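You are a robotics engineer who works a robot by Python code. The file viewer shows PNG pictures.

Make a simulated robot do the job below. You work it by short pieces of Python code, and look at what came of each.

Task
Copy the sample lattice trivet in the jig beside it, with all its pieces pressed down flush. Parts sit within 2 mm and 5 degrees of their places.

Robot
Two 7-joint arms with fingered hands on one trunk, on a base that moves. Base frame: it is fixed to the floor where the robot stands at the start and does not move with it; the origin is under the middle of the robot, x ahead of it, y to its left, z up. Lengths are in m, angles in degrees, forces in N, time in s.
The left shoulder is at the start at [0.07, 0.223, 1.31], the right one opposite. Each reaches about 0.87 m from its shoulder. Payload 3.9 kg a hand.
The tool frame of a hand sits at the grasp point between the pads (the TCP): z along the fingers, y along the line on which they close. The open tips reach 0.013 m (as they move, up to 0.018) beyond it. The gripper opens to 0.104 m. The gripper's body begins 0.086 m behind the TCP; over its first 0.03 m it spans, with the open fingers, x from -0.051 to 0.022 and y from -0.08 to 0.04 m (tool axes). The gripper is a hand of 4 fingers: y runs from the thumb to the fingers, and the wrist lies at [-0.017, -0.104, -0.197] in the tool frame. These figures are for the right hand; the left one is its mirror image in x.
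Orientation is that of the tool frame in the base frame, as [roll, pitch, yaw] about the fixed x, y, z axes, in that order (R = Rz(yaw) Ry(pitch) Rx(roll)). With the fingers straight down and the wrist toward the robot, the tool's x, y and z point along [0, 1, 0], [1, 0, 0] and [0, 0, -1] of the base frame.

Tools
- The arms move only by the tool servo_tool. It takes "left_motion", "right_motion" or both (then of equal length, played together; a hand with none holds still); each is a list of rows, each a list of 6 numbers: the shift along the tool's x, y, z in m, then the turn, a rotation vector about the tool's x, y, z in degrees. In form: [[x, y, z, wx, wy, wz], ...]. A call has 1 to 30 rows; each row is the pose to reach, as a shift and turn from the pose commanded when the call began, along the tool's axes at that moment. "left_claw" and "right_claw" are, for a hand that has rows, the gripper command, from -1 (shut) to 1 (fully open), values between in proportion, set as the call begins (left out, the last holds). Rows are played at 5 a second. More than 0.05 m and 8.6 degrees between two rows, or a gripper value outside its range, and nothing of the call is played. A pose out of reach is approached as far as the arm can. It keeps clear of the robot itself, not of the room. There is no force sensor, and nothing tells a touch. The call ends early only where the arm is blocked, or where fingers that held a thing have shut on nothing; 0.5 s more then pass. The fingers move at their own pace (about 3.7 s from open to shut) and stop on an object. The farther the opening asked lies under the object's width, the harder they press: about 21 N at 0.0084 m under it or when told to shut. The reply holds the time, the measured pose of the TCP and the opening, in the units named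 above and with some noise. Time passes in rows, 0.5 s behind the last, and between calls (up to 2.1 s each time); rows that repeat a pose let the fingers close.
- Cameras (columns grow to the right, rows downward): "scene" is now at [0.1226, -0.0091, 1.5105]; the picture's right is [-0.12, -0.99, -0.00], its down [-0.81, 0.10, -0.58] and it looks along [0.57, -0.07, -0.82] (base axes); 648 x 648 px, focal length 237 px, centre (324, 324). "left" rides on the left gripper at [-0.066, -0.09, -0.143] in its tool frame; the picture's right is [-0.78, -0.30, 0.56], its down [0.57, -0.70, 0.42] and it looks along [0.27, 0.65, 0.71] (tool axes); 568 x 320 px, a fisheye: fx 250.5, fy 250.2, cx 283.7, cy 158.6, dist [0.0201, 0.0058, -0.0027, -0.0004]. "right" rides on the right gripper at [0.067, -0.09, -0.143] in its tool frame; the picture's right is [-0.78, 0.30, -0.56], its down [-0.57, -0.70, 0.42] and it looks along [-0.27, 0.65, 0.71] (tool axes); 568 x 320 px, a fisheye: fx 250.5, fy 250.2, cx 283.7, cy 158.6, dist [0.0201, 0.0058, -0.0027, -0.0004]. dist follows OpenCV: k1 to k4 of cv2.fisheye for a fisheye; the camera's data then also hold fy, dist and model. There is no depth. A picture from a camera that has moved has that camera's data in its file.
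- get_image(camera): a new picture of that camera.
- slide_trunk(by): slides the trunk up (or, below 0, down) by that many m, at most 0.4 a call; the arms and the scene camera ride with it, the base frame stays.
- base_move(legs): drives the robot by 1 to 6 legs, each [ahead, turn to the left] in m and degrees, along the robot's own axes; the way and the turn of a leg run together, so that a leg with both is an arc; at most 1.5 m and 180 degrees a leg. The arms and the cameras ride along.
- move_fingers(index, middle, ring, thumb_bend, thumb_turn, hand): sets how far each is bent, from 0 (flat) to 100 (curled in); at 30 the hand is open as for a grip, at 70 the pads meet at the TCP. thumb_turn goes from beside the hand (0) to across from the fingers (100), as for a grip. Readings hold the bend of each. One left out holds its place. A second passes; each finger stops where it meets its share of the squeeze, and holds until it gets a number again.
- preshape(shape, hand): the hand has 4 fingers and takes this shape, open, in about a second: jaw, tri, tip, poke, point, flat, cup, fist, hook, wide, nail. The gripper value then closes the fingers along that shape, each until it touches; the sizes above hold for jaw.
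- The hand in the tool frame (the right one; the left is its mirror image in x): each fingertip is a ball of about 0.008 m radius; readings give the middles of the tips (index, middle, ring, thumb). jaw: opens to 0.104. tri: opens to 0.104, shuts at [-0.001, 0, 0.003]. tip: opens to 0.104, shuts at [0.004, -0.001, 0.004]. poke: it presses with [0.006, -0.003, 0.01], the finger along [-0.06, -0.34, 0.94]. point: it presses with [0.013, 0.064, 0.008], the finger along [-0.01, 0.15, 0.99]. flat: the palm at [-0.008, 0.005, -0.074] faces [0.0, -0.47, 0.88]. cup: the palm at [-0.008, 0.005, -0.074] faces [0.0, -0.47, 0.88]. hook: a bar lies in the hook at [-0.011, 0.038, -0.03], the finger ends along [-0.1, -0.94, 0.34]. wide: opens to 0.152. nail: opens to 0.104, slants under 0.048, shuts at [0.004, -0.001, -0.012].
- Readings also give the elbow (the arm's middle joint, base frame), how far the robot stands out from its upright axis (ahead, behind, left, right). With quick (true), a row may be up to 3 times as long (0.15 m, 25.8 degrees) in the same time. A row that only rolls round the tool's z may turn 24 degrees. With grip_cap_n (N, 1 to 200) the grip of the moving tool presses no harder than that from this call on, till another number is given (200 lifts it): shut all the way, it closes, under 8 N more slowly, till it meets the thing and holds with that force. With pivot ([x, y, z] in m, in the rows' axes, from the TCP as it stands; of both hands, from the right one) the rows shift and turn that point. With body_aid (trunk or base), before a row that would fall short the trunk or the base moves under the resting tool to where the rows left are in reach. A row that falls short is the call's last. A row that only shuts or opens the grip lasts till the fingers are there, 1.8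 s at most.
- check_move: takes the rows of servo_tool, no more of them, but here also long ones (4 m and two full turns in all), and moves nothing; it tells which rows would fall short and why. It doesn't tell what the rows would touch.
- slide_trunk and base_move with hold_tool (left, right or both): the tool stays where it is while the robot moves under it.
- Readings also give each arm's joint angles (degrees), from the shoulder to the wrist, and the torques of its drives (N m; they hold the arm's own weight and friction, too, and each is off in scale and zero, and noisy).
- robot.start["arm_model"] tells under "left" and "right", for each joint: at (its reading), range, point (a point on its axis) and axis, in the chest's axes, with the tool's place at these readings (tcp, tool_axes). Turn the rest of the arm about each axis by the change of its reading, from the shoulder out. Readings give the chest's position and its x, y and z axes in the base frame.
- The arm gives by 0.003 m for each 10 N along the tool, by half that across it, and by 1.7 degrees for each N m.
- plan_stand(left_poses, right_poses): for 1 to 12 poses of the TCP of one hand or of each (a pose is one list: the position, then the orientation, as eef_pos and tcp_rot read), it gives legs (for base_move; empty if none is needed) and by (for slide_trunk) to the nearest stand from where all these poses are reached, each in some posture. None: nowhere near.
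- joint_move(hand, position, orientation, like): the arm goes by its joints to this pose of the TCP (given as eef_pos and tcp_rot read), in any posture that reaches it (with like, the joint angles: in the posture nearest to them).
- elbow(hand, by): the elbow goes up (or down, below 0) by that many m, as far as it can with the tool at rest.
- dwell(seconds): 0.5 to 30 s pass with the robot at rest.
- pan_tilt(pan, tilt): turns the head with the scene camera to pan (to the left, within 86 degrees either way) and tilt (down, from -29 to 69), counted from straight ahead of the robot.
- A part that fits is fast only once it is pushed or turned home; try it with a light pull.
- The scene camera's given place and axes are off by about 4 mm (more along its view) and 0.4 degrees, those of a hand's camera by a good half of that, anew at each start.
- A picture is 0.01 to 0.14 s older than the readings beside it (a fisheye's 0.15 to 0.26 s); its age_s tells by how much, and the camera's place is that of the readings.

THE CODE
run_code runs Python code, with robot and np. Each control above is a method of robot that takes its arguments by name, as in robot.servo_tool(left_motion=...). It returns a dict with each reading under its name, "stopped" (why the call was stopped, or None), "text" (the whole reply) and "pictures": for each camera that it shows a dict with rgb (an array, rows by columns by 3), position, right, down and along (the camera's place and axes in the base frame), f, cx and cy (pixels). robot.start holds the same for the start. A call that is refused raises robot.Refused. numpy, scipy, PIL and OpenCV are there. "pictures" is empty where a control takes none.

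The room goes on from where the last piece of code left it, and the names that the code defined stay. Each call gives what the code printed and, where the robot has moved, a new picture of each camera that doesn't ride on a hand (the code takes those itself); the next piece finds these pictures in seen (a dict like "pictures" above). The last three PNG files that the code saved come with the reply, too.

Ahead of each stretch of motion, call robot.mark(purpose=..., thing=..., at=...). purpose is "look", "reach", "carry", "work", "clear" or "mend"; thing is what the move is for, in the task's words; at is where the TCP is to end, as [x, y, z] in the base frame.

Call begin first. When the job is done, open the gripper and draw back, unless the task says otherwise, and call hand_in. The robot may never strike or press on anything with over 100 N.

Request:
begin()

```text
The code runs in /workdir/runs/start0.
time_s: 0.0
left_eef_pos: [0.4286, 0.0862, 1.04]
left_tcp_rot: [180.0, 0.0, 90.1]
left_grip_width: 0.1036
left_shape: jaw
left_bend: [30.0, 30.0, 30.0, 30.0, 98.0]
left_fingertips: [[-0.0124, 0.0599, 0.0029], [0.0104, 0.0608, 0.0037], [0.0352, 0.0599, -0.0004], [-0.0007, -0.0609, 0.0006]]
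left_joint angles: [-0.4, 6.9, -38.5, 134.7, -17.9, -100.1, 32.1]
left_joint torques: [6.23, -3.44, 0.78, 7.81, -0.93, 0.71, 0.0]
left_elbow: [0.0898, 0.2399, 1.0214]
right_eef_pos: [0.4369, -0.3169, 1.1095]
right_tcp_rot: [179.9, -0.1, 90.1]
right_grip_width: 0.1037
right_shape: jaw
right_bend: [30.0, 30.0, 30.0, 30.0, 98.0]
right_fingertips: [[0.0115, 0.0589, 0.0019], [-0.0112, 0.0596, 0.0043], [-0.0344, 0.0597, -0.0005], [-0.0002, -0.0602, 0.001]]
right_joint angles: [3.9, 146.7, -34.0, 143.8, 25.8, -10.8, 109.5]
right_joint torques: [5.96, 7.93, 3.64, -3.51, -0.04, -0.17, 0.06]
right_elbow: [0.0831, -0.3954, 1.5449]
trunk travel left (down, up): [-0.762, 0.178]
robot x, y, heading: [-0.0012, -0.0038, 0.0]
stands out: [0.517, 0.235, 0.316, 0.471]
chest position: [0.0008, -0.0008, 1.3086]
chest axes: [[1.0, 0.0, -0.0001], [0.0, 1.0, 0.0001], [0.0001, -0.0001, 1.0]]
head pan, tilt: [-7.1, 54.8]
at 0 s; pictures: scene
```

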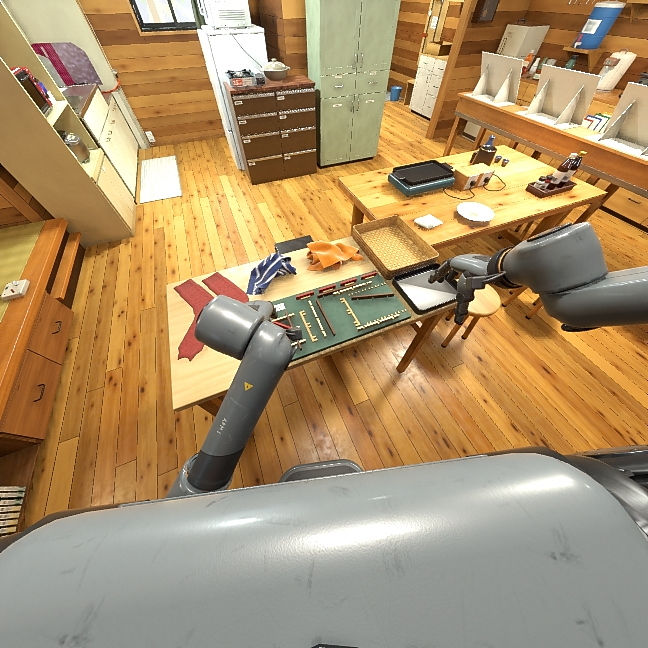

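```python
from PIL import Image
import json
print(robot.start.keys())
print(robot.start['text'] if 'text' in robot.start else '')
print(json.dumps(robot.start['arm_model'],default=str)[:3500])
P={}
for c in ['scene','left','right']:
    r=robot.get_image(camera=c)
    p=r['pictures'][c]; P[c]=p
    print(c,{k:v for k,v in p.items() if k!='rgb'})
im=Image.fromarray(P['scene']['rgb']).crop((240,240,440,390)).resize((1200,900),Image.LANCZOS); im.save('s.png')
for c in ['left','right']:
    Image.fromarray(P[c]['rgb']).resize((1136,640),Image.LANCZOS).save(c+'.png')
```

```text
dict_keys(['stopped', 'text', 'time_s', 'left_eef_pos', 'left_tcp_rot', 'left_grip_width', 'left_shape', 'left_bend', 'left_fingertips', 'left_joint angles', 'left_joint torques', 'left_elbow', 'right_eef_pos', 'right_tcp_rot', 'right_grip_width', 'right_shape', 'right_bend', 'right_fingertips', 'right_joint angles', 'right_joint torques', 'right_elbow', 'trunk travel left (down, up)', 'robot x, y, heading', 'stands out', 'chest position', 'chest axes', 'head pan, tilt', 'pictures', 'arm_model'])
time_s: 0.0
left_eef_pos: [0.4286, 0.0862, 1.04]
left_tcp_rot: [180.0, 0.0, 90.1]
left_grip_width: 0.1036
left_shape: jaw
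left_bend: [30.0, 30.0, 30.0, 30.0, 98.0]
left_fingertips: [[-0.0124, 0.0599, 0.0029], [0.0104, 0.0608, 0.0037], [0.0352, 0.0599, -0.0004], [-0.0007, -0.0609, 0.0006]]
left_joint angles: [-0.4, 6.9, -38.5, 134.7, -17.9, -100.1, 32.1]
left_joint torques: [6.23, -3.44, 0.78, 7.81, -0.93, 0.71, 0.0]
left_elbow: [0.0898, 0.2399, 1.0214]
right_eef_pos: [0.4369, -0.3169, 1.1095]
right_tcp_rot: [179.9, -0.1, 90.1]
right_grip_width: 0.1037
right_shape: jaw
right_bend: [30.0, 30.0, 30.0, 30.0, 98.0]
right_fingertips: [[0.0115, 0.0589, 0.0019], [-0.0112, 0.0596, 0.0043], [-0.0344, 0.0597, -0.0005], [-0.0002, -0.0602, 0.001]]
right_joint angles: [3.9, 146.7, -34.0, 143.8, 25.8, -10.8, 109.5]
right_joint torques: [5.96, 7.93, 3.64, -3.51, -0.04, -0.17, 0.06]
right_elbow: [0.0831, -0.3954, 1.5449]
trunk travel left (down, up): [-0.762, 0.178]
robot x, y, heading: [-0.0012, -0.0038, 0.0]
stands out: [0.517, 0.235, 0.316, 0.471]
chest position: [0.0008, -0.0008, 1.3086]
chest axes: [[1.0, 0.0, -0.0001], [0.0, 1.0, 0.0001], [0.0001, -0.0001, 1.0]]
head pan, tilt: [-7.1, 54.8]
{"left": {"at": [-0.37, 6.92, -38.54, 134.72, -17.89, -100.09, 32.1], "range": [[-66.0, 170.0], [-23.0, 147.0], [-147.0, 147.0], [2.0, 144.0], [-164.0, 164.0], [-115.0, 115.0], [-172.0, 172.0]], "point": [[0.0699, 0.1537, 0.0001], [0.0697, 0.2232, 0.0001], [0.0692, 0.2336, -0.0861], [0.0912, 0.2396, -0.2894], [0.1686, 0.1722, -0.2421], [0.3247, 0.1031, -0.0736], [0.3578, 0.1031, -0.1175]], "axis": [[0.0, -0.9554, -0.2954], [1.0, 0.0019, -0.0061], [0.0063, -0.1204, 0.9927], [-0.6222, -0.7777, -0.0904], [-0.5607, 0.5232, -0.6418], [-0.4243, -0.8471, -0.3199], [-0.6018, -0.0001, 0.7986]], "slides": [false, false, false, false, false, false, false], "tcp": [0.4292, 0.0863, -0.2702], "tool_axes": [[-0.0001, 1.0, 0.0001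], [1.0, 0.0001, 0.0], [0.0, 0.0001, -1.0]]}, "right": {"at": [3.88, 146.68, -33.99, 143.81, 25.76, -10.8, 109.53], "range": [[-66.0, 170.0], [-23.0, 147.0], [-147.0, 147.0], [2.0, 144.0], [-164.0, 164.0], [-115.0, 115.0], [-172.0, 172.0]], "point": [[0.0699, -0.1534, 0.0001], [0.0712, -0.2229, 0.0001], [0.0675, -0.2706, 0.0725], [0.0843, -0.3953, 0.2339], [0.1631, -0.3964, 0.1528], [0.3347, -0.3346, -0.0029], [0.3677, -0.3345, -0.0469]], "axis": [[0.0, -0.9553, 0.2956], [-0.9977, -0.02, -0.0647], [-0.0431, -0.5497, 0.8342], [0.5144, 0.7036, 0.4902], [0.5405, 0.1779, -0.8224], [0.7526, 0.3348, 0.567], [0.6014, 0.0013, -0.799]], "slides": [false, false, false, false, false, false, false], "tcp": [0.439, -0.3175, -0.1995], "tool_axes": [[-0.0011, 1.0, 0.0007], [1.0, 0.0011, -0.0005], [-0.0005, 0.0007, -1.0]]}}
scene {'position': array([ 0.1226, -0.0091,  1.5105]), 'right': array([-1.232e-01, -9.924e-01, -1.000e-04]), 'down': array([-0.8108,  0.1007, -0.5765]), 'along': array([ 0.5721, -0.071 , -0.8171]), 'f': 237.2, 'cx': 324.0, 'cy': 324.0, 'age_s': 0.024}
left {'position': array([0.3393, 0.0201, 1.1814]), 'right': array([-0.2971, -0.7749, -0.5578]), 'down': array([-0.7011,  0.5738, -0.4236]), 'along': array([ 0.6483,  0.2652, -0.7137]), 'f': 250.5, 'cx': 283.7, 'cy': 158.6, 'fy': 250.2, 'dist': array([ 0.0201,  0.0058, -0.0027, -0.0004]), 'model': 'fisheye', 'age_s': 0.225}
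right {'position': array([ 0.3488, -0.2532,  1.2527]), 'right': array([ 0.2976, -0.7754,  0.5569]), 'down': array([-0.7007, -0.5736, -0.4242]), 'along': array([ 0.6484, -0.264 , -0.714 ]), 'f': 250.5, 'cx': 283.7, 'cy': 158.6, 'fy': 250.2, 'dist': array([ 0.0201,  0.0058, -0.0027, -0.0004]), 'model': 'fisheye', 'age_s': 0.175}
at 0 s; pictures: s.png, left.png, right.png
```

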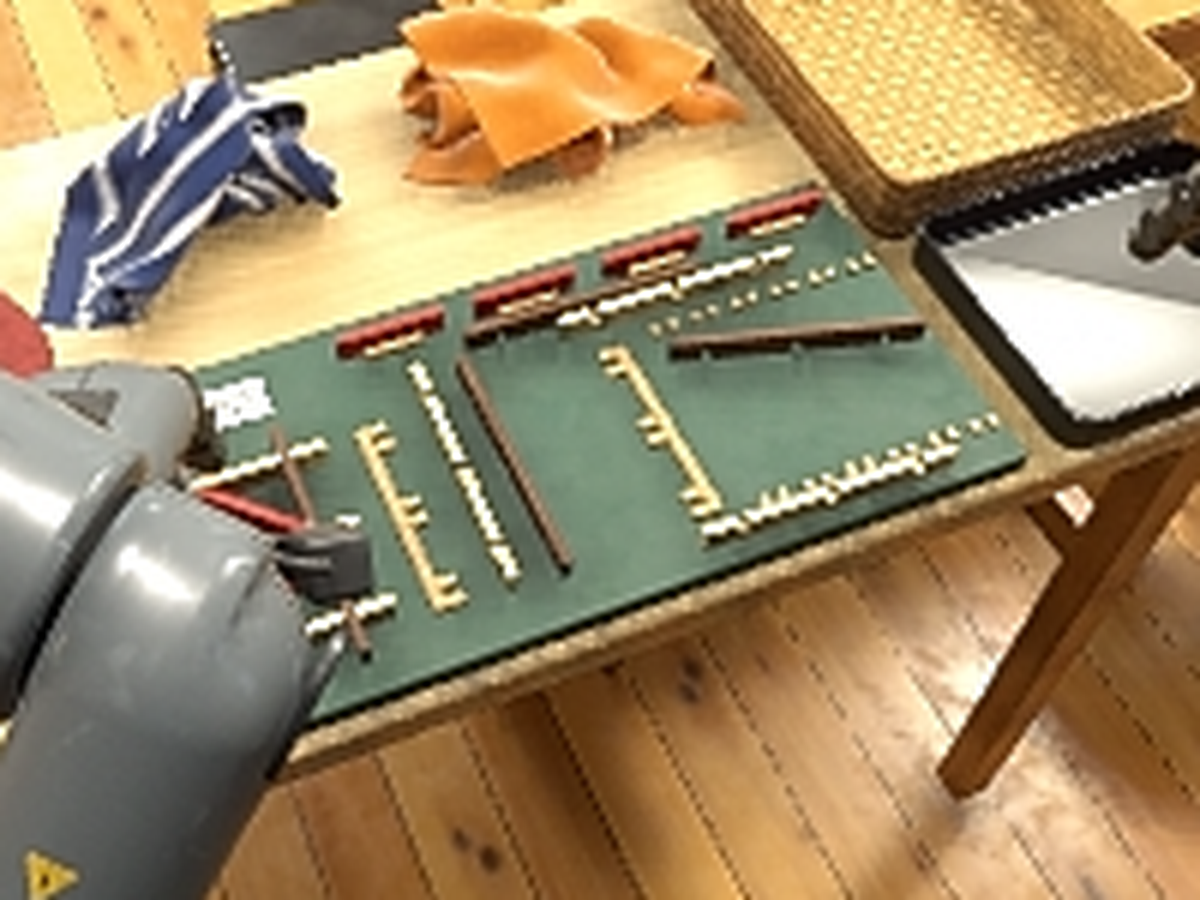

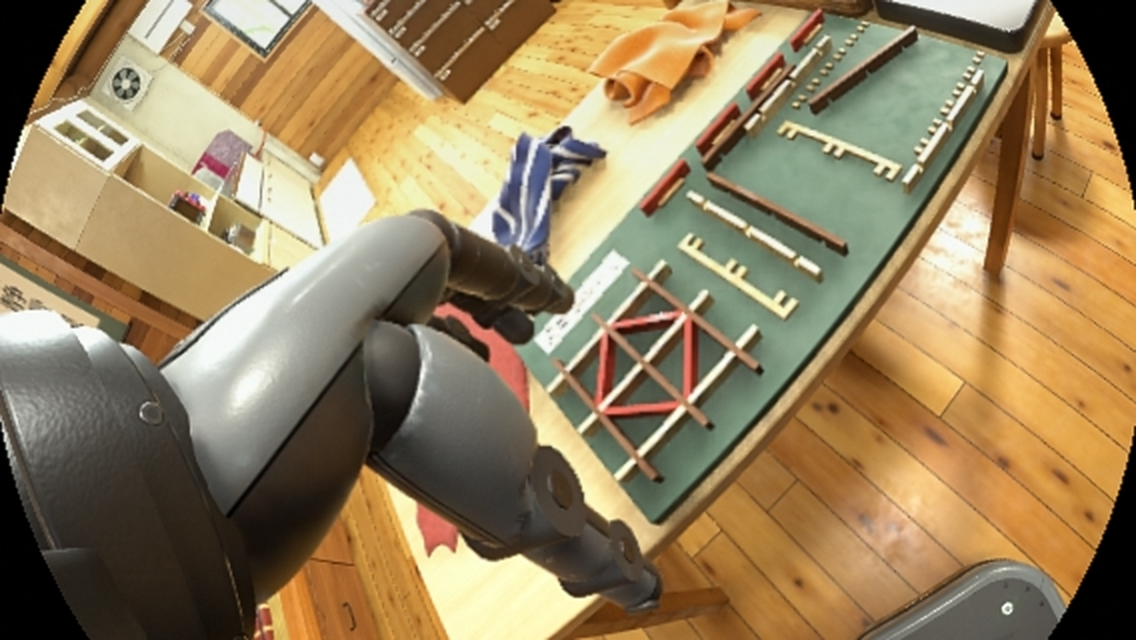

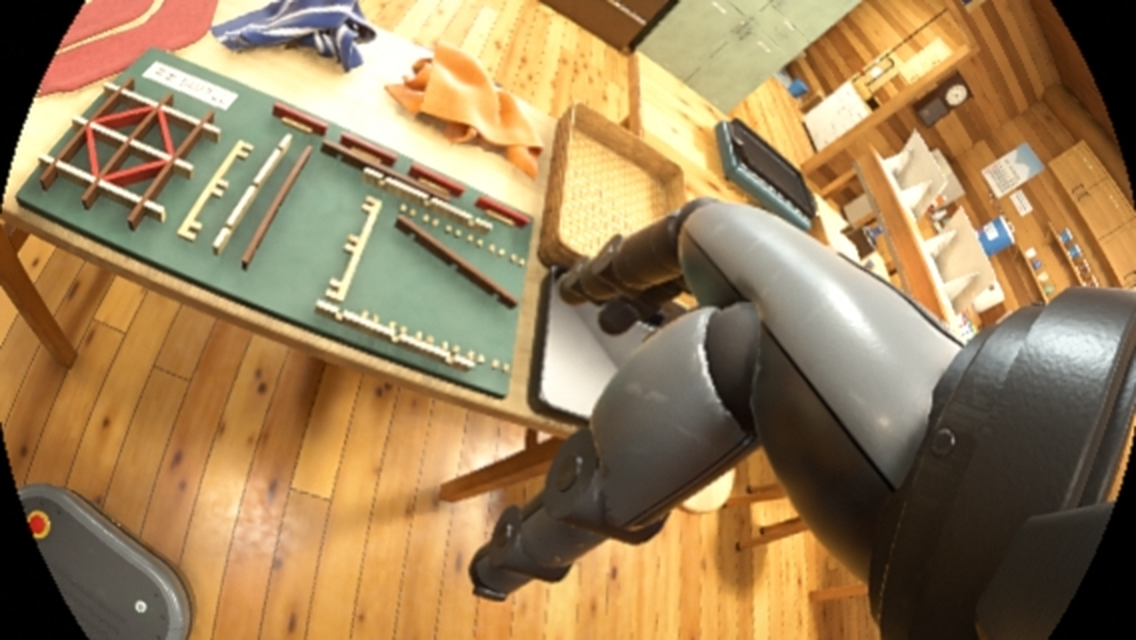

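```python
import cv2
from scipy.spatial.transform import Rotation as Rot
def crop(p,box,s,name):
    a=p['rgb'] if isinstance(p,dict) else p
    im=Image.fromarray(np.clip(a,0,255).astype(np.uint8)).crop(box); im=im.resize((int(im.width*s),int(im.height*s)),Image.BICUBIC); im.save(name); return im
def Rm(p): return np.array([p['right'],p['down'],p['along']])
def proj(p,X):
    X=np.asarray(X,float); v=(X-p['position'])@Rm(p).T
    if p.get('model')=='fisheye':
        r=np.hypot(v[...,0],v[...,1]); th=np.arctan2(r,v[...,2]); k=p['dist']
        td=th*(1+k[0]*th**2+k[1]*th**4+k[2]*th**6+k[3]*th**8); s=td/np.maximum(r,1e-9)
        return np.stack([p['f']*v[...,0]*s+p['cx'],p['fy']*v[...,1]*s+p['cy']],-1)
    return np.stack([p['f']*v[...,0]/v[...,2]+p['cx'],p['f']*v[...,1]/v[...,2]+p['cy']],-1)
def ray(p,uv):
    u,v=uv
    if p.get('model')=='fisheye':
        x=(u-p['cx'])/p['f']; y=(v-p['cy'])/p['fy']; td=np.hypot(x,y); th=td; k=p['dist']
        for _ in range(20): th=td/(1+k[0]*th**2+k[1]*th**4+k[2]*th**6+k[3]*th**8)
        d=np.array([x/td*np.sin(th),y/td*np.sin(th),np.cos(th)])
    else:
        d=np.array([(u-p['cx'])/p['f'],(v-p['cy'])/p['f'],1.]); d/=np.linalg.norm(d)
    return d@Rm(p)
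def onz(p,uv,z):
    d=ray(p,uv); return p['position']+d*(z-p['position'][2])/d[2]
def tri(obs):
    A=np.zeros((3,3)); b=np.zeros(3)
    for p,uv in obs:
        d=ray(p,uv); M=np.eye(3)-np.outer(d,d); A+=M; b+=M@p['position']
    X=np.linalg.solve(A,b); return X,[np.round(proj(p,X)-uv,2) for p,uv in obs]
def grab(c,n=6):
    ps=[robot.get_image(camera=c)['pictures'][c] for _ in range(n)]
    p=dict(ps[-1]); p['rgb']=np.mean([q['rgb'].astype(np.float32) for q in ps],0)
    for k in ['position','right','down','along']: p[k]=np.mean([q[k] for q in ps],0)
    return p
def ortho(p,z,x0,x1,y0,y1,res=0.0005,name=None,grid=None):
    xs=np.arange(x1,x0,-res); ys=np.arange(y1,y0,-res)
    X=np.stack(np.broadcast_arrays(xs[:,None],ys[None,:],np.array(z)),-1)
    uv=proj(p,X).astype(np.float32)
    o=cv2.remap(p['rgb'].astype(np.float32),uv[...,0],uv[...,1],cv2.INTER_CUBIC)
    o=np.clip(o,0,255).astype(np.uint8).copy()
    if grid:
        for x in np.arange(np.ceil(x0/grid)*grid,x1,grid):
            r=int(round((x1-x)/res)); cv2.line(o,(0,r),(12,r),(255,255,0),1); cv2.putText(o,'%.2f'%x,(14,r+4),0,0.4,(255,255,0),1)
        for y in np.arange(np.ceil(y0/grid)*grid,y1,grid):
            c=int(round((y1-y)/res)); cv2.line(o,(c,0),(c,12),(255,255,0),1); cv2.putText(o,'%.2f'%y,(c-15,24),0,0.4,(255,255,0),1)
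    if name: Image.fromarray(o).save(name)
    return o
P0={c:grab(c,8) for c in ['scene','left','right']}
r=robot.get_image(camera='left'); print(r['time_s'])
crop(P0['left'],(250,0,520,270),4,'a.png')
crop(P0['right'],(0,10,280,210),4.5,'b.png')
# mat corners
print(tri([(P0['left'],(1008/2,60/2)),(P0['right'],(507/2,392/2)),(P0['scene'],(240+1025/6,240+457/6))]))
print(tri([(P0['left'],(655/2,520/2)),(P0['right'],(17/2,198/2))]))
```

```text
Traceback (most recent call last):
  File "code2", line 50, in <module>
    r=robot.get_image(camera='left'); print(r['time_s'])
                                            ~^^^^^^^^^^
KeyError: 'time_s'
at 0 s; pictures: none, as the robot has not moved
```

```python
print(r.keys(), r['text'])
crop(P0['left'],(250,0,520,270),4,'a.png')
crop(P0['right'],(0,10,280,210),4.5,'b.png')
print(tri([(P0['left'],(1008/2,60/2)),(P0['right'],(507/2,392/2)),(P0['scene'],(240+1025/6,240+457/6))]))
print(tri([(P0['left'],(655/2,520/2)),(P0['right'],(17/2,198/2))]))
a=robot.get_image(camera='left')['pictures']['left'];b=robot.get_image(camera='left')['pictures']['left']
print(np.std(a['rgb'].astype(float)-b['rgb']),a['position'],b['position'])
```

```text
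dict_keys(['stopped', 'text', 'taken', 'pictures']) taken
(array([ 0.61322871, -0.39231896,  0.80258146]), [array([-1.05, -2.08]), array([0.25, 2.47]), array([-1.21,  0.27])])
(array([0.45496633, 0.16472355, 0.78951931]), [array([-0.58, -0.96]), array([-0.57,  0.73])])
5.08608797488287 [0.3393 0.0201 1.1814] [0.3393 0.0201 1.1814]
at 0 s; pictures: a.png, b.png
```

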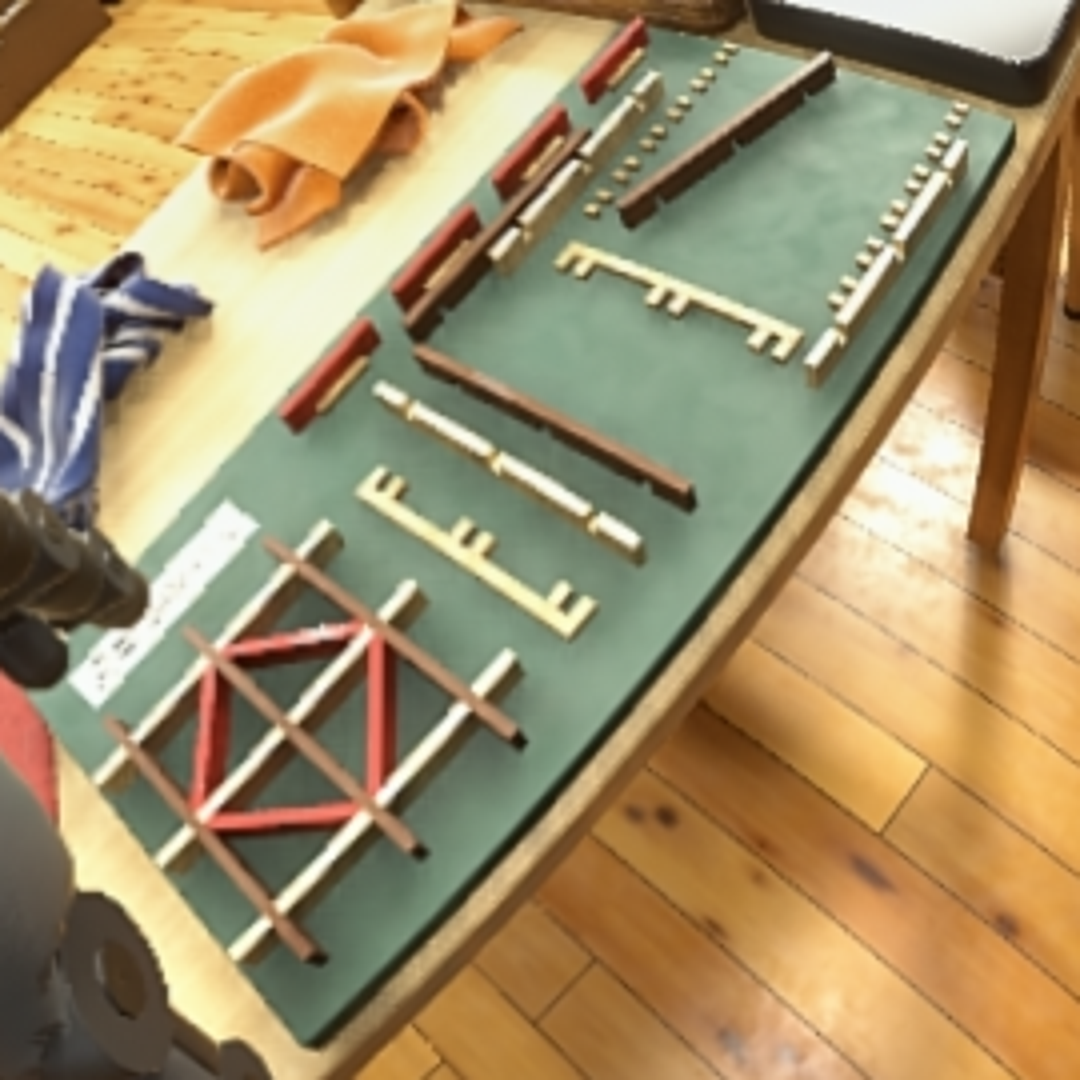

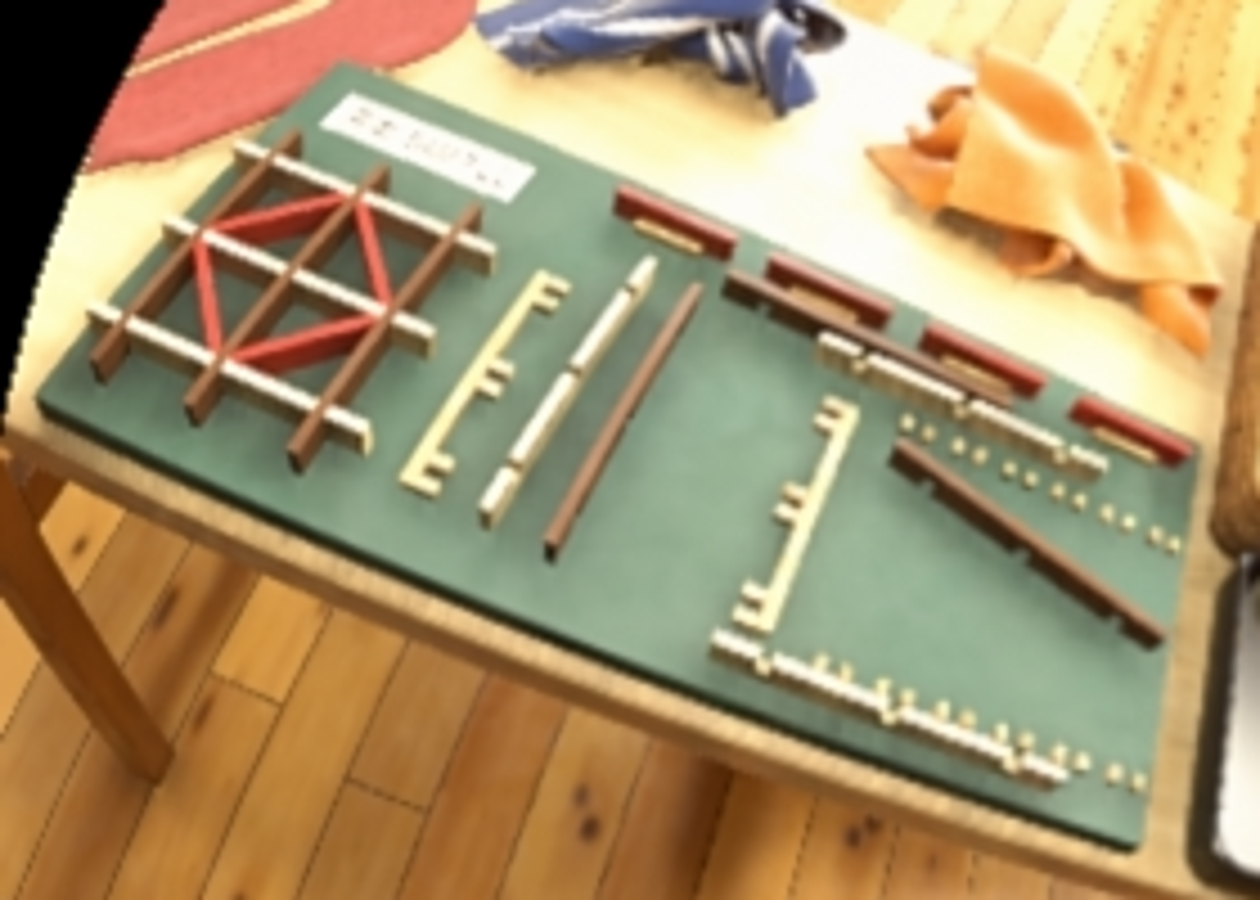

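```python
for c in ['left','right','scene']:
    ortho(P0[c],0.805,0.42,0.90,-0.44,0.28,res=0.0006,name='o_'+c+'.png',grid=0.05)
```

```text
at 0 s; pictures: o_left.png, o_right.png, o_scene.png
```

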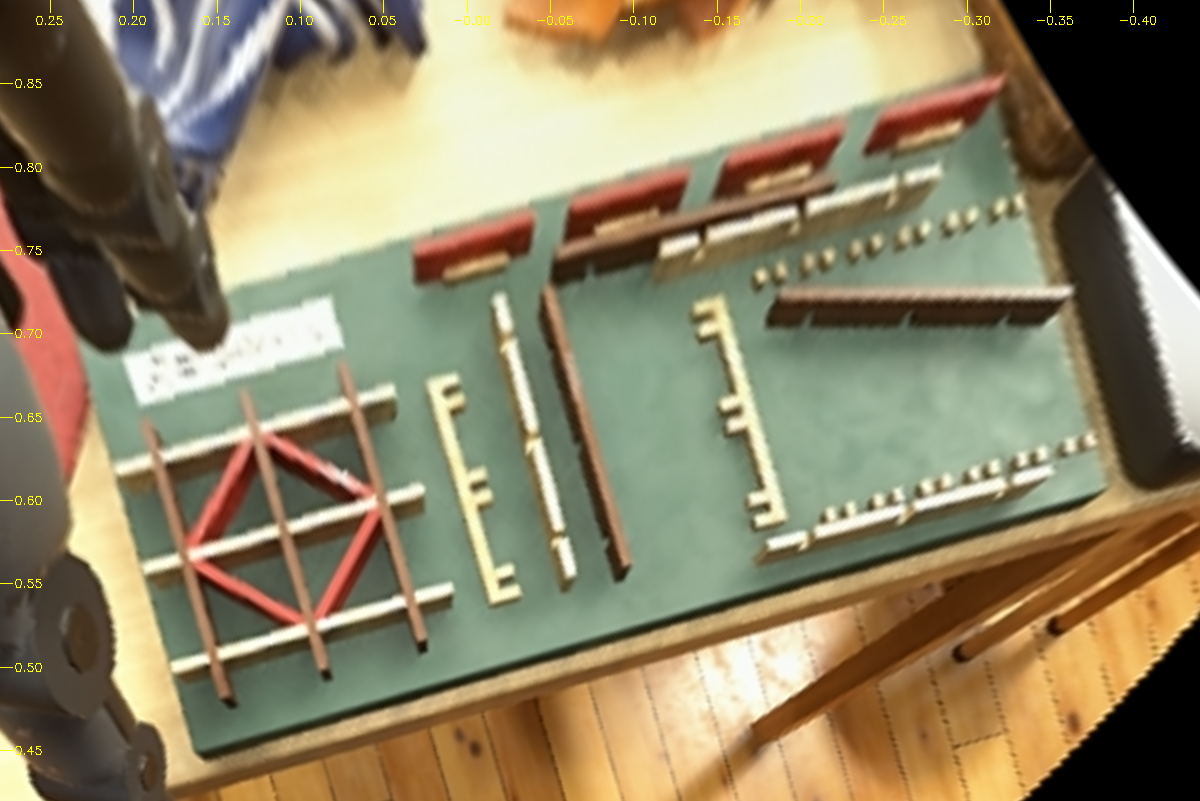

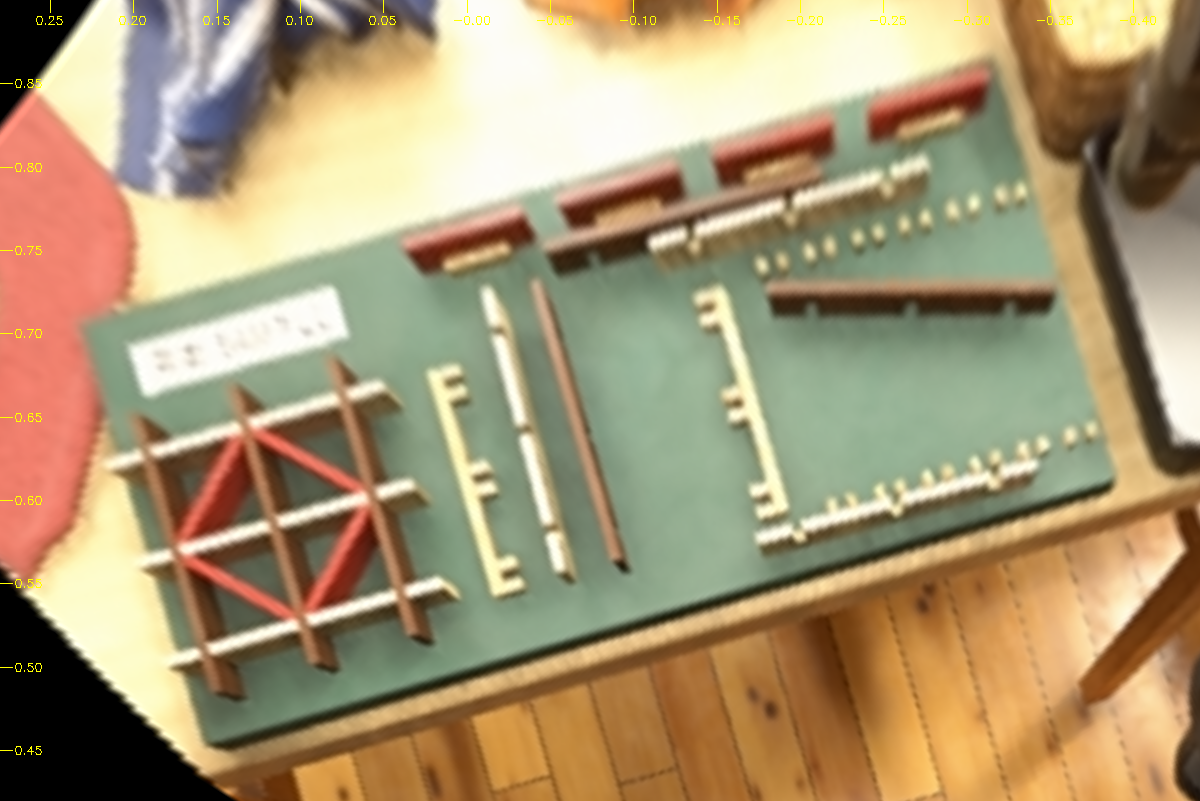

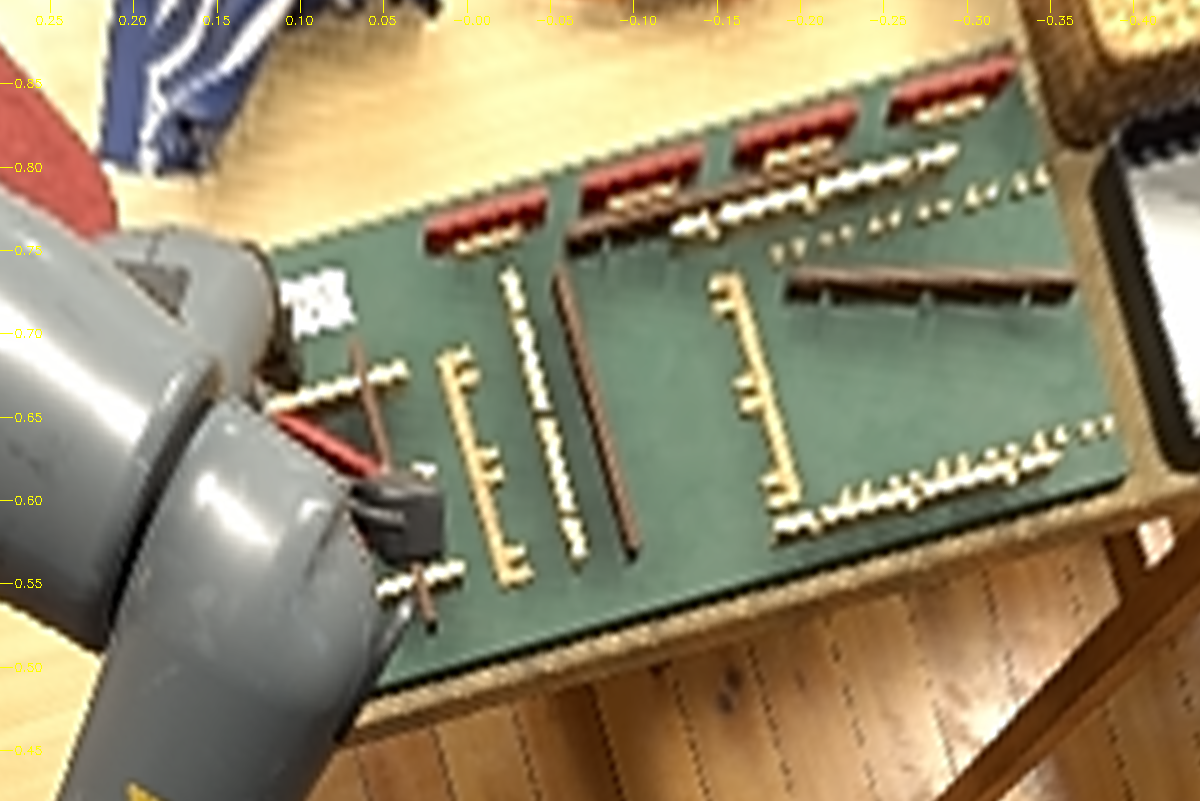

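```python
import time, os
print(os.cpu_count())
import scipy; print(scipy.__version__,cv2.__version__,np.__version__)
AM=robot.start['arm_model']
def fk(hand,q):
    m=AM[hand]; R=np.eye(3); t=np.zeros(3); pts=[]; axs=[]
    for i in range(7):
        a=np.array(m['axis'][i]); a=a/np.linalg.norm(a); p=np.array(m['point'][i])
        pts.append(R@p+t); axs.append(R@a)
        Ri=Rot.from_rotvec(a*np.radians(q[i]-m['at'][i])).as_matrix()
        t=t+R@(p-Ri@p); R=R@Ri
    return R@np.array(m['tcp'])+t, R@np.array(m['tool_axes']).T, np.array(pts), np.array(axs)
print(fk('right',robot.start['right_joint angles'])[:3])
# base front, table legs
print('base screw',tri([(P0['left'],(1007/2,608/2)),(P0['right'],(141/2,606/2))]))
for z in [0.2,0.25,0.3]: print(z,onz(P0['scene'],(320,460),z),onz(P0['scene'],(282,474),z),onz(P0['scene'],(360,468),z))
print('leg foot R',onz(P0['scene'],(401,372),0),onz(P0['right'],(447/2,497/2),0))
print('leg foot L',onz(P0['right'],(68/2,362/2),0),onz(P0['left'],(722/2,598/2),0))
print('table corner',onz(P0['scene'],(174,409),0.78))
```

```text
2
1.16.1 4.12.0 2.3.5
(array([ 0.43910419, -0.31770472, -0.19935054]), array([[-7.93739224e-04,  1.00000038e+00, -2.55962241e-04],
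       [ 1.00000048e+00,  7.93474237e-04,  3.32124050e-04],
       [ 3.31777283e-04, -2.56468735e-04, -1.00000028e+00]]), array([[ 6.99000000e-02, -1.53400000e-01,  1.00000000e-04],
       [ 7.12071713e-02, -2.22899865e-01,  1.00434702e-04],
       [ 6.74863598e-02, -2.70574948e-01,  7.25157791e-02],
       [ 8.42387714e-02, -3.95221040e-01,  2.33962360e-01],
       [ 1.63068390e-01, -3.96367818e-01,  1.52891797e-01],
       [ 3.34751008e-01, -3.34700464e-01, -2.76971419e-03],
       [ 3.67761776e-01, -3.34626717e-01, -4.67616878e-02]]))
base screw (array([ 0.14497946, -0.11984872,  0.25241068]), [array([-0.58, -1.6 ]), array([-1.01,  1.18])])
0.2 [ 0.24741161 -0.00513509  0.2       ] [0.21263513 0.17766361 0.2       ] [ 0.19129637 -0.18930269  0.2       ]
0.25 [ 0.24264962 -0.00528636  0.25      ] [0.20919999 0.17053795 0.25      ] [ 0.18867537 -0.18242735  0.25      ]
0.3 [ 0.23788764 -0.00543764  0.3       ] [0.20576484 0.16341229 0.3       ] [ 0.18605437 -0.17555201  0.3       ]
leg foot R [ 0.71792772 -0.61210025  0.        ] [ 0.72389488 -0.60384032  0.        ]
leg foot L [0.43805065 0.38202993 0.        ] [0.42945504 0.37950076 0.        ]
table corner [0.37912599 0.41384447 0.78      ]
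at 0 s; pictures: none, as the robot has not moved
```

```python
def Rz(a): 
    a=np.radians(a); return np.array([[np.cos(a),-np.sin(a),0],[np.sin(a),np.cos(a),0],[0,0,1]])
MF=dict(o=np.array([0.640,-0.087,0.792]),psi=16.2)
def m2b(X): return np.asarray(X,float)@Rz(MF['psi']).T+MF['o']
def b2m(X): return (np.asarray(X,float)-MF['o'])@Rz(MF['psi'])
def orthom(p,h,u0,u1,v0,v1,res=0.0005,name=None,grid=0.02):
    us=np.arange(u1,u0,-res); vs=np.arange(v1,v0,-res)
    X=m2b(np.stack(np.broadcast_arrays(us[:,None],vs[None,:],np.array(h)),-1))
    uv=proj(p,X).astype(np.float32)
    o=cv2.remap(p['rgb'].astype(np.float32),uv[...,0],uv[...,1],cv2.INTER_CUBIC)
    o=np.clip(o,0,255).astype(np.uint8).copy()
    if grid:
        for x in np.arange(np.ceil(u0/grid)*grid,u1,grid):
            r=int(round((u1-x)/res)); cv2.line(o,(0,r),(12,r),(0,0,255),1); cv2.putText(o,'%d'%round(x*1000),(14,r+4),0,0.4,(0,0,255),1)
        for y in np.arange(np.ceil(v0/grid)*grid,v1,grid):
            c=int(round((v1-y)/res)); cv2.line(o,(c,0),(c,12),(0,0,255),1); cv2.putText(o,'%d'%round(y*1000),(c-15,24),0,0.35,(0,0,255),1)
    if name: Image.fromarray(o).save(name)
    return o
a=orthom(P0['left'],0.02,-0.14,0.16,-0.32,0.32); b=orthom(P0['right'],0.02,-0.14,0.16,-0.32,0.32)
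Image.fromarray(np.vstack([a,b])).save('a.png')
a=orthom(P0['left'],0.005,-0.14,0.16,-0.32,0.32); b=orthom(P0['right'],0.005,-0.14,0.16,-0.32,0.32)
Image.fromarray(np.vstack([a,b])).save('b.png')
```

```text
at 0 s; pictures: a.png, b.png
```

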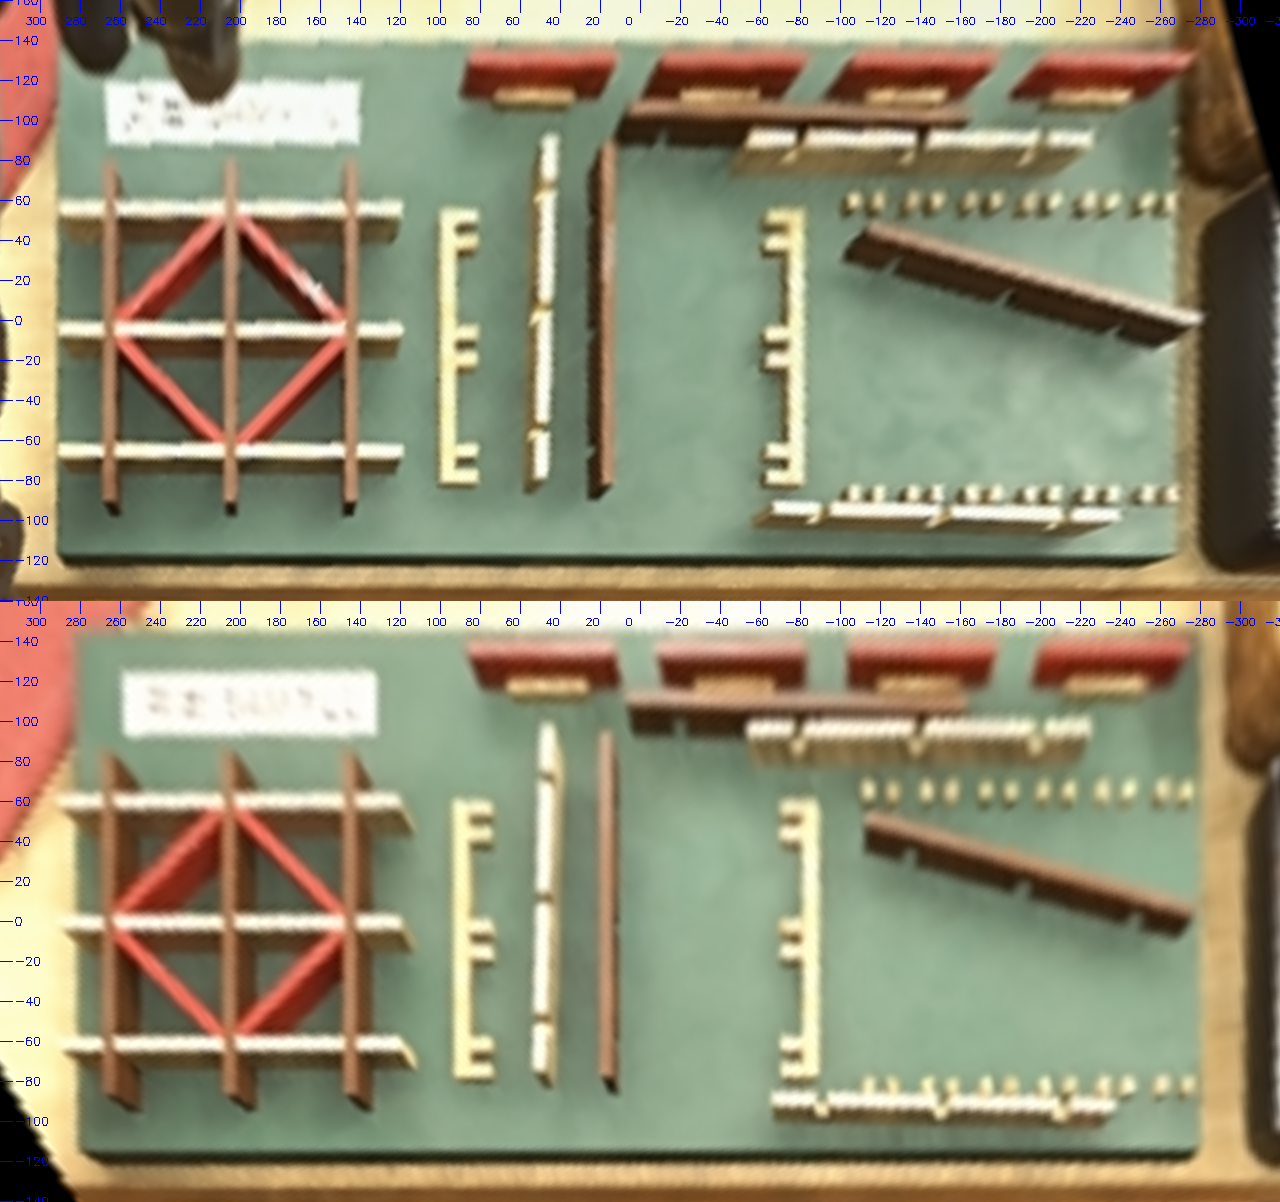

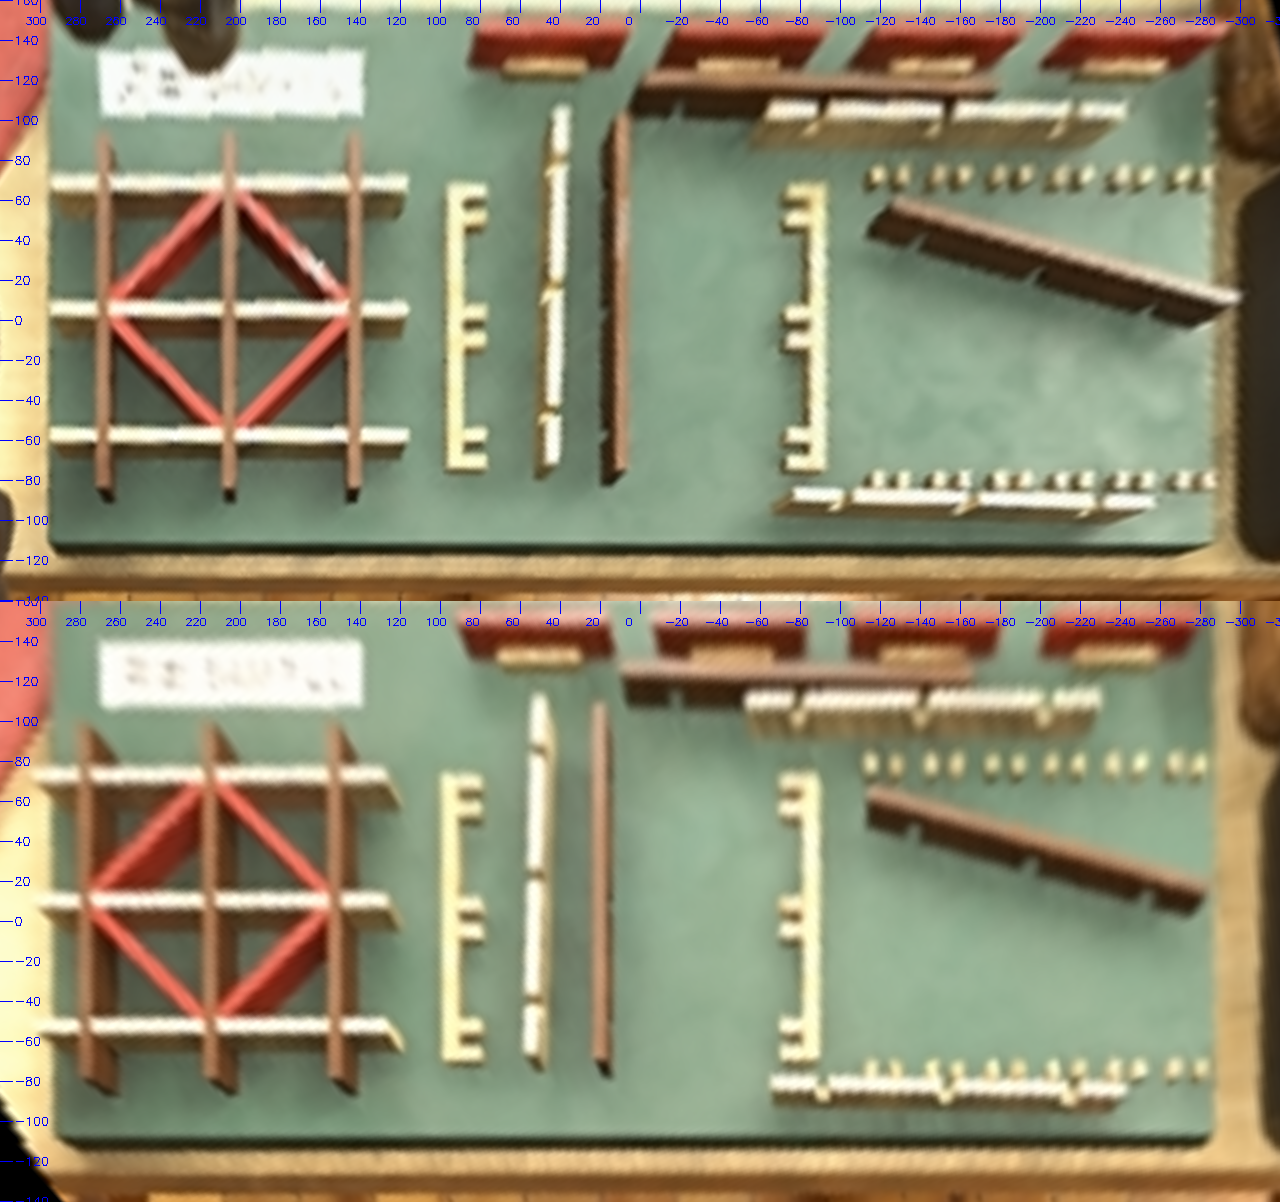

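```python
from scipy.optimize import least_squares
RD=np.array([[0,1,0],[1,0,0],[0,0,-1.]])
def Rtool(a): return Rz(MF['psi']+a)@RD
def rpy(R): return Rot.from_matrix(R).as_euler('xyz',degrees=True)
def ik(hand,p,R,q0,it=150):
    q=np.array(q0,float); rg=np.array(AM[hand]['range']); mid=rg.mean(1); half=(rg[:,1]-rg[:,0])/2
    for k in range(it):
        t,Rt,pts,ax=fk(hand,q)
        e=np.r_[p-t,0.3*Rot.from_matrix(R@Rt.T).as_rotvec()]
        J=np.vstack([np.cross(ax,t-pts).T,0.3*ax.T])
        Jp=J.T@np.linalg.inv(J@J.T+1e-5*np.eye(6))
        n=-((q-mid)/half)**5*0.3*(k<it-10)
        dq=Jp@e+(np.eye(7)-Jp@J)@n
        dq*=min(1,0.15/np.abs(dq).max())
        q=np.clip(q+np.degrees(dq),rg[:,0],rg[:,1])
    return q,np.linalg.norm(e)
RP={'Ljig':(8,47,90),'Lfront':(-96,-152,0),'Lback':(94,-183,0),'row+':(55,3,0),'row-':(-65,3,0),'Dback':(108,-80,0),'Drack':(28,-195,-16),'col-':(-5,-57,90),'col0':(-5,3,90),'r1':(132,48,0),'r4':(132,-237,0),'d1':(25,33,-45),'d2':(25,-27,45),'d3':(-35,-27,-45),'d4':(-35,33,45)}
LP={'Djig':(5,17,-90),'col+':(-5,63,-90),'park':(40,200,-70)}
def poses(D): return [list(m2b([u/1e3,v/1e3,0.018]))+list(rpy(Rtool(a))) for u,v,a in D.values()]
print(robot.plan_stand(right_poses=poses(RP)[:12],left_poses=poses(LP))['text'])
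def evalstand(x,y,h,dz,show=True):
    c=np.array([x,y,1.3086+dz]); Rc=Rz(h)
    for hand,D in [('right',RP),('left',LP)]:
        q=np.array(robot.start[hand+'_joint angles'])
        for k,(u,v,a) in D.items():
            q,e=ik(hand,Rc.T@(m2b([u/1e3,v/1e3,0.018])-c),Rc.T@Rtool(a),q)
            print(hand,k,np.round(q),round(e,4),np.round(Rc@fk(hand,q)[2][3]+c,2))
evalstand(0.18,0,0,-0.05)
```

```text
legs: [[0.225, 0.0]]
by: -0.1
right Ljig [-66. 147.  33. 103.  37.  27.  27.] 0.3151 [ 0.42 -0.4   1.39]
right Lfront [-66. 147.  14. 113. -44. -32. 168.] 0.1519 [ 0.42 -0.41  1.38]
right Lback [-66. 147.  39.  88. -37.  -9. 162.] 0.3143 [ 0.42 -0.4   1.39]
right row+ [-66. 147.  35. 112.  -5. -35. 148.] 0.3135 [ 0.42 -0.4   1.39]
right row- [-66. 147.  28. 127. -14. -49. 150.] 0.2581 [ 0.42 -0.41  1.39]
right Dback [-66. 147.  34.  96. -17. -20. 155.] 0.3164 [ 0.42 -0.4   1.39]
right Drack [-66. 147.  24.  99. -18. -23. 164.] 0.2258 [ 0.42 -0.41  1.39]
right col- [-66. 147.  27.  95.  30.  38.  27.] 0.2749 [ 0.42 -0.41  1.39]
right col0 [-66. 147.  30. 101.  33.  31.  27.] 0.2883 [ 0.42 -0.41  1.39]
right r1 [-66. 147.  39. 106.   3. -34. 145.] 0.3971 [ 0.42 -0.4   1.39]
right r4 [-66. 147.  48.  85. -29.  -4. 145.] 0.3966 [ 0.42 -0.4   1.39]
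right d1 [-66. 147.  43. 125.  36. -66. 168.] 0.3688 [ 0.42 -0.4   1.39]
right d2 [-66. 147.  55. 108. -34.  -2. 113.] 0.3599 [ 0.42 -0.4   1.4 ]
right d3 [-66. 147.  36. 129.  27. -65. 168.] 0.2946 [ 0.42 -0.4   1.39]
right d4 [-66. 147.  39. 106. -76. -12. 172.] 0.2616 [ 0.42 -0.4   1.39]
left Djig [ 31.  28. -62. 101.  45. -52.  -8.] 0.0 [0.42 0.32 1.04]
left col+ [ 27.  36. -62. 109.  45. -51.  -8.] 0.0 [0.4  0.36 1.05]
left park [ 12.  54. -50. 119.  40. -44.   3.] 0.0 [0.32 0.44 1.08]
at 0 s; pictures: scene
```

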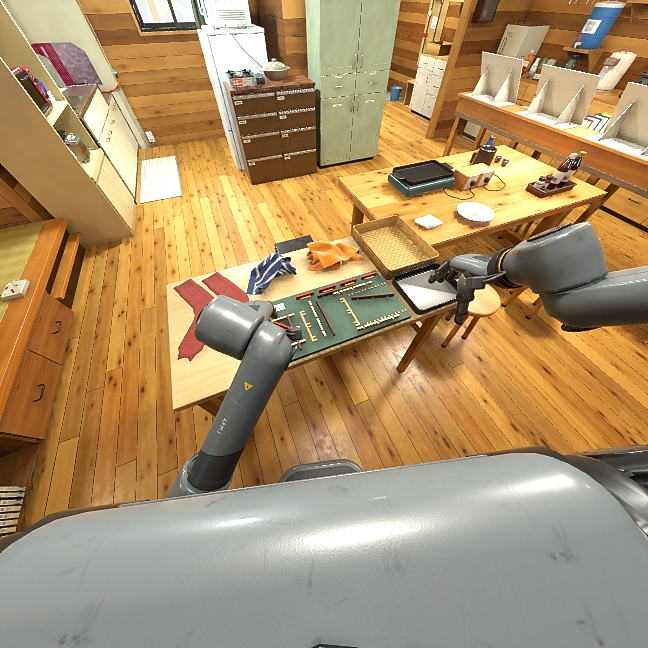

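```python
qL=np.array(robot.start['left_joint angles'])
print(fk('right',qL)[:2])
def evalstand(x,y,h,dz):
    print('stand',x,y,h,dz)
    c=np.array([x,y,1.3086+dz]); Rc=Rz(h)
    for hand,D in [('right',RP),('left',LP)]:
        for k,(u,v,a) in D.items():
            q,e=ik(hand,Rc.T@(m2b([u/1e3,v/1e3,0.018])-c),Rc.T@Rtool(a),[20,40,-50,110,20,-60,20])
            print(hand,k,np.round(q),round(e,4),np.round(Rc@fk(hand,q)[2][3]+c,2))
evalstand(0.20,0,0,-0.10)
```

```text
(array([ 0.42929511, -0.08630337, -0.27042288]), array([[ 1.49284336e-03,  9.99999456e-01, -5.64346779e-04],
       [ 9.99999677e-01, -1.49338660e-03, -3.41461710e-04],
       [-3.42854029e-04, -5.64606451e-04, -1.00000015e+00]]))
stand 0.2 0 0 -0.1
right Ljig [ 39.  49. -59. 111.  85. -61. -51.] 0.0 [ 0.46 -0.4   1.07]
right Lfront [ -4.  90. -50. 134.   2. -33.  75.] 0.0 [ 0.28 -0.51  1.19]
right Lback [ 19.  55. -41. 105.  34. -50.  33.] 0.0 [ 0.38 -0.44  1.05]
right row+ [ 16.  38. -52. 117.   8. -68.  50.] 0.0 [ 0.37 -0.38  0.98]
right row- [-11.  39. -47. 134.  -7. -68.  42.] 0.0 [ 0.23 -0.39  0.97]
right Dback [ 24.  45. -49. 107.  22. -58.  44.] 0.0 [ 0.4  -0.4   1.02]
right Drack [  5.  58. -36. 117.  19. -57.  54.] 0.0 [ 0.32 -0.46  1.05]
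right col- [ 32.  58. -49. 109.  95. -66. -65.] 0.0 [ 0.42 -0.44  1.08]
right col0 [ 35.  54. -55. 113.  89. -63. -56.] 0.0 [ 0.44 -0.43  1.08]
right r1 [ 33.  30. -60. 101.  13. -66.  56.] 0.0 [ 0.45 -0.33  1.  ]
right r4 [ 26.  53. -40.  92.  44. -47.  22.] 0.0 [ 0.41 -0.43  1.05]
right d1 [ -1.   1. -45. 106. -35. -91.  68.] 0.0 [ 0.28 -0.21  0.92]
right d2 [ 21.  56. -48. 120.  54. -50.  -6.] 0.0 [ 0.38 -0.44  1.05]
right d3 [-15.   7. -40. 119. -36. -86.  61.] 0.0 [ 0.22 -0.24  0.92]
right d4 [ 11.  53. -51. 131.  38. -54.   4.] 0.0 [ 0.34 -0.44  1.02]
left Djig [ 36.  34. -65. 111.  45. -55.   1.] 0.0 [0.46 0.34 1.02]
left col+ [ 29.  41. -62. 119.  45. -55.  -1.] 0.0 [0.43 0.38 1.01]
left park [  9.  59. -46. 129.  40. -49.   6.] 0.0 [0.33 0.46 1.05]
at 0 s; pictures: none, as the robot has not moved
```

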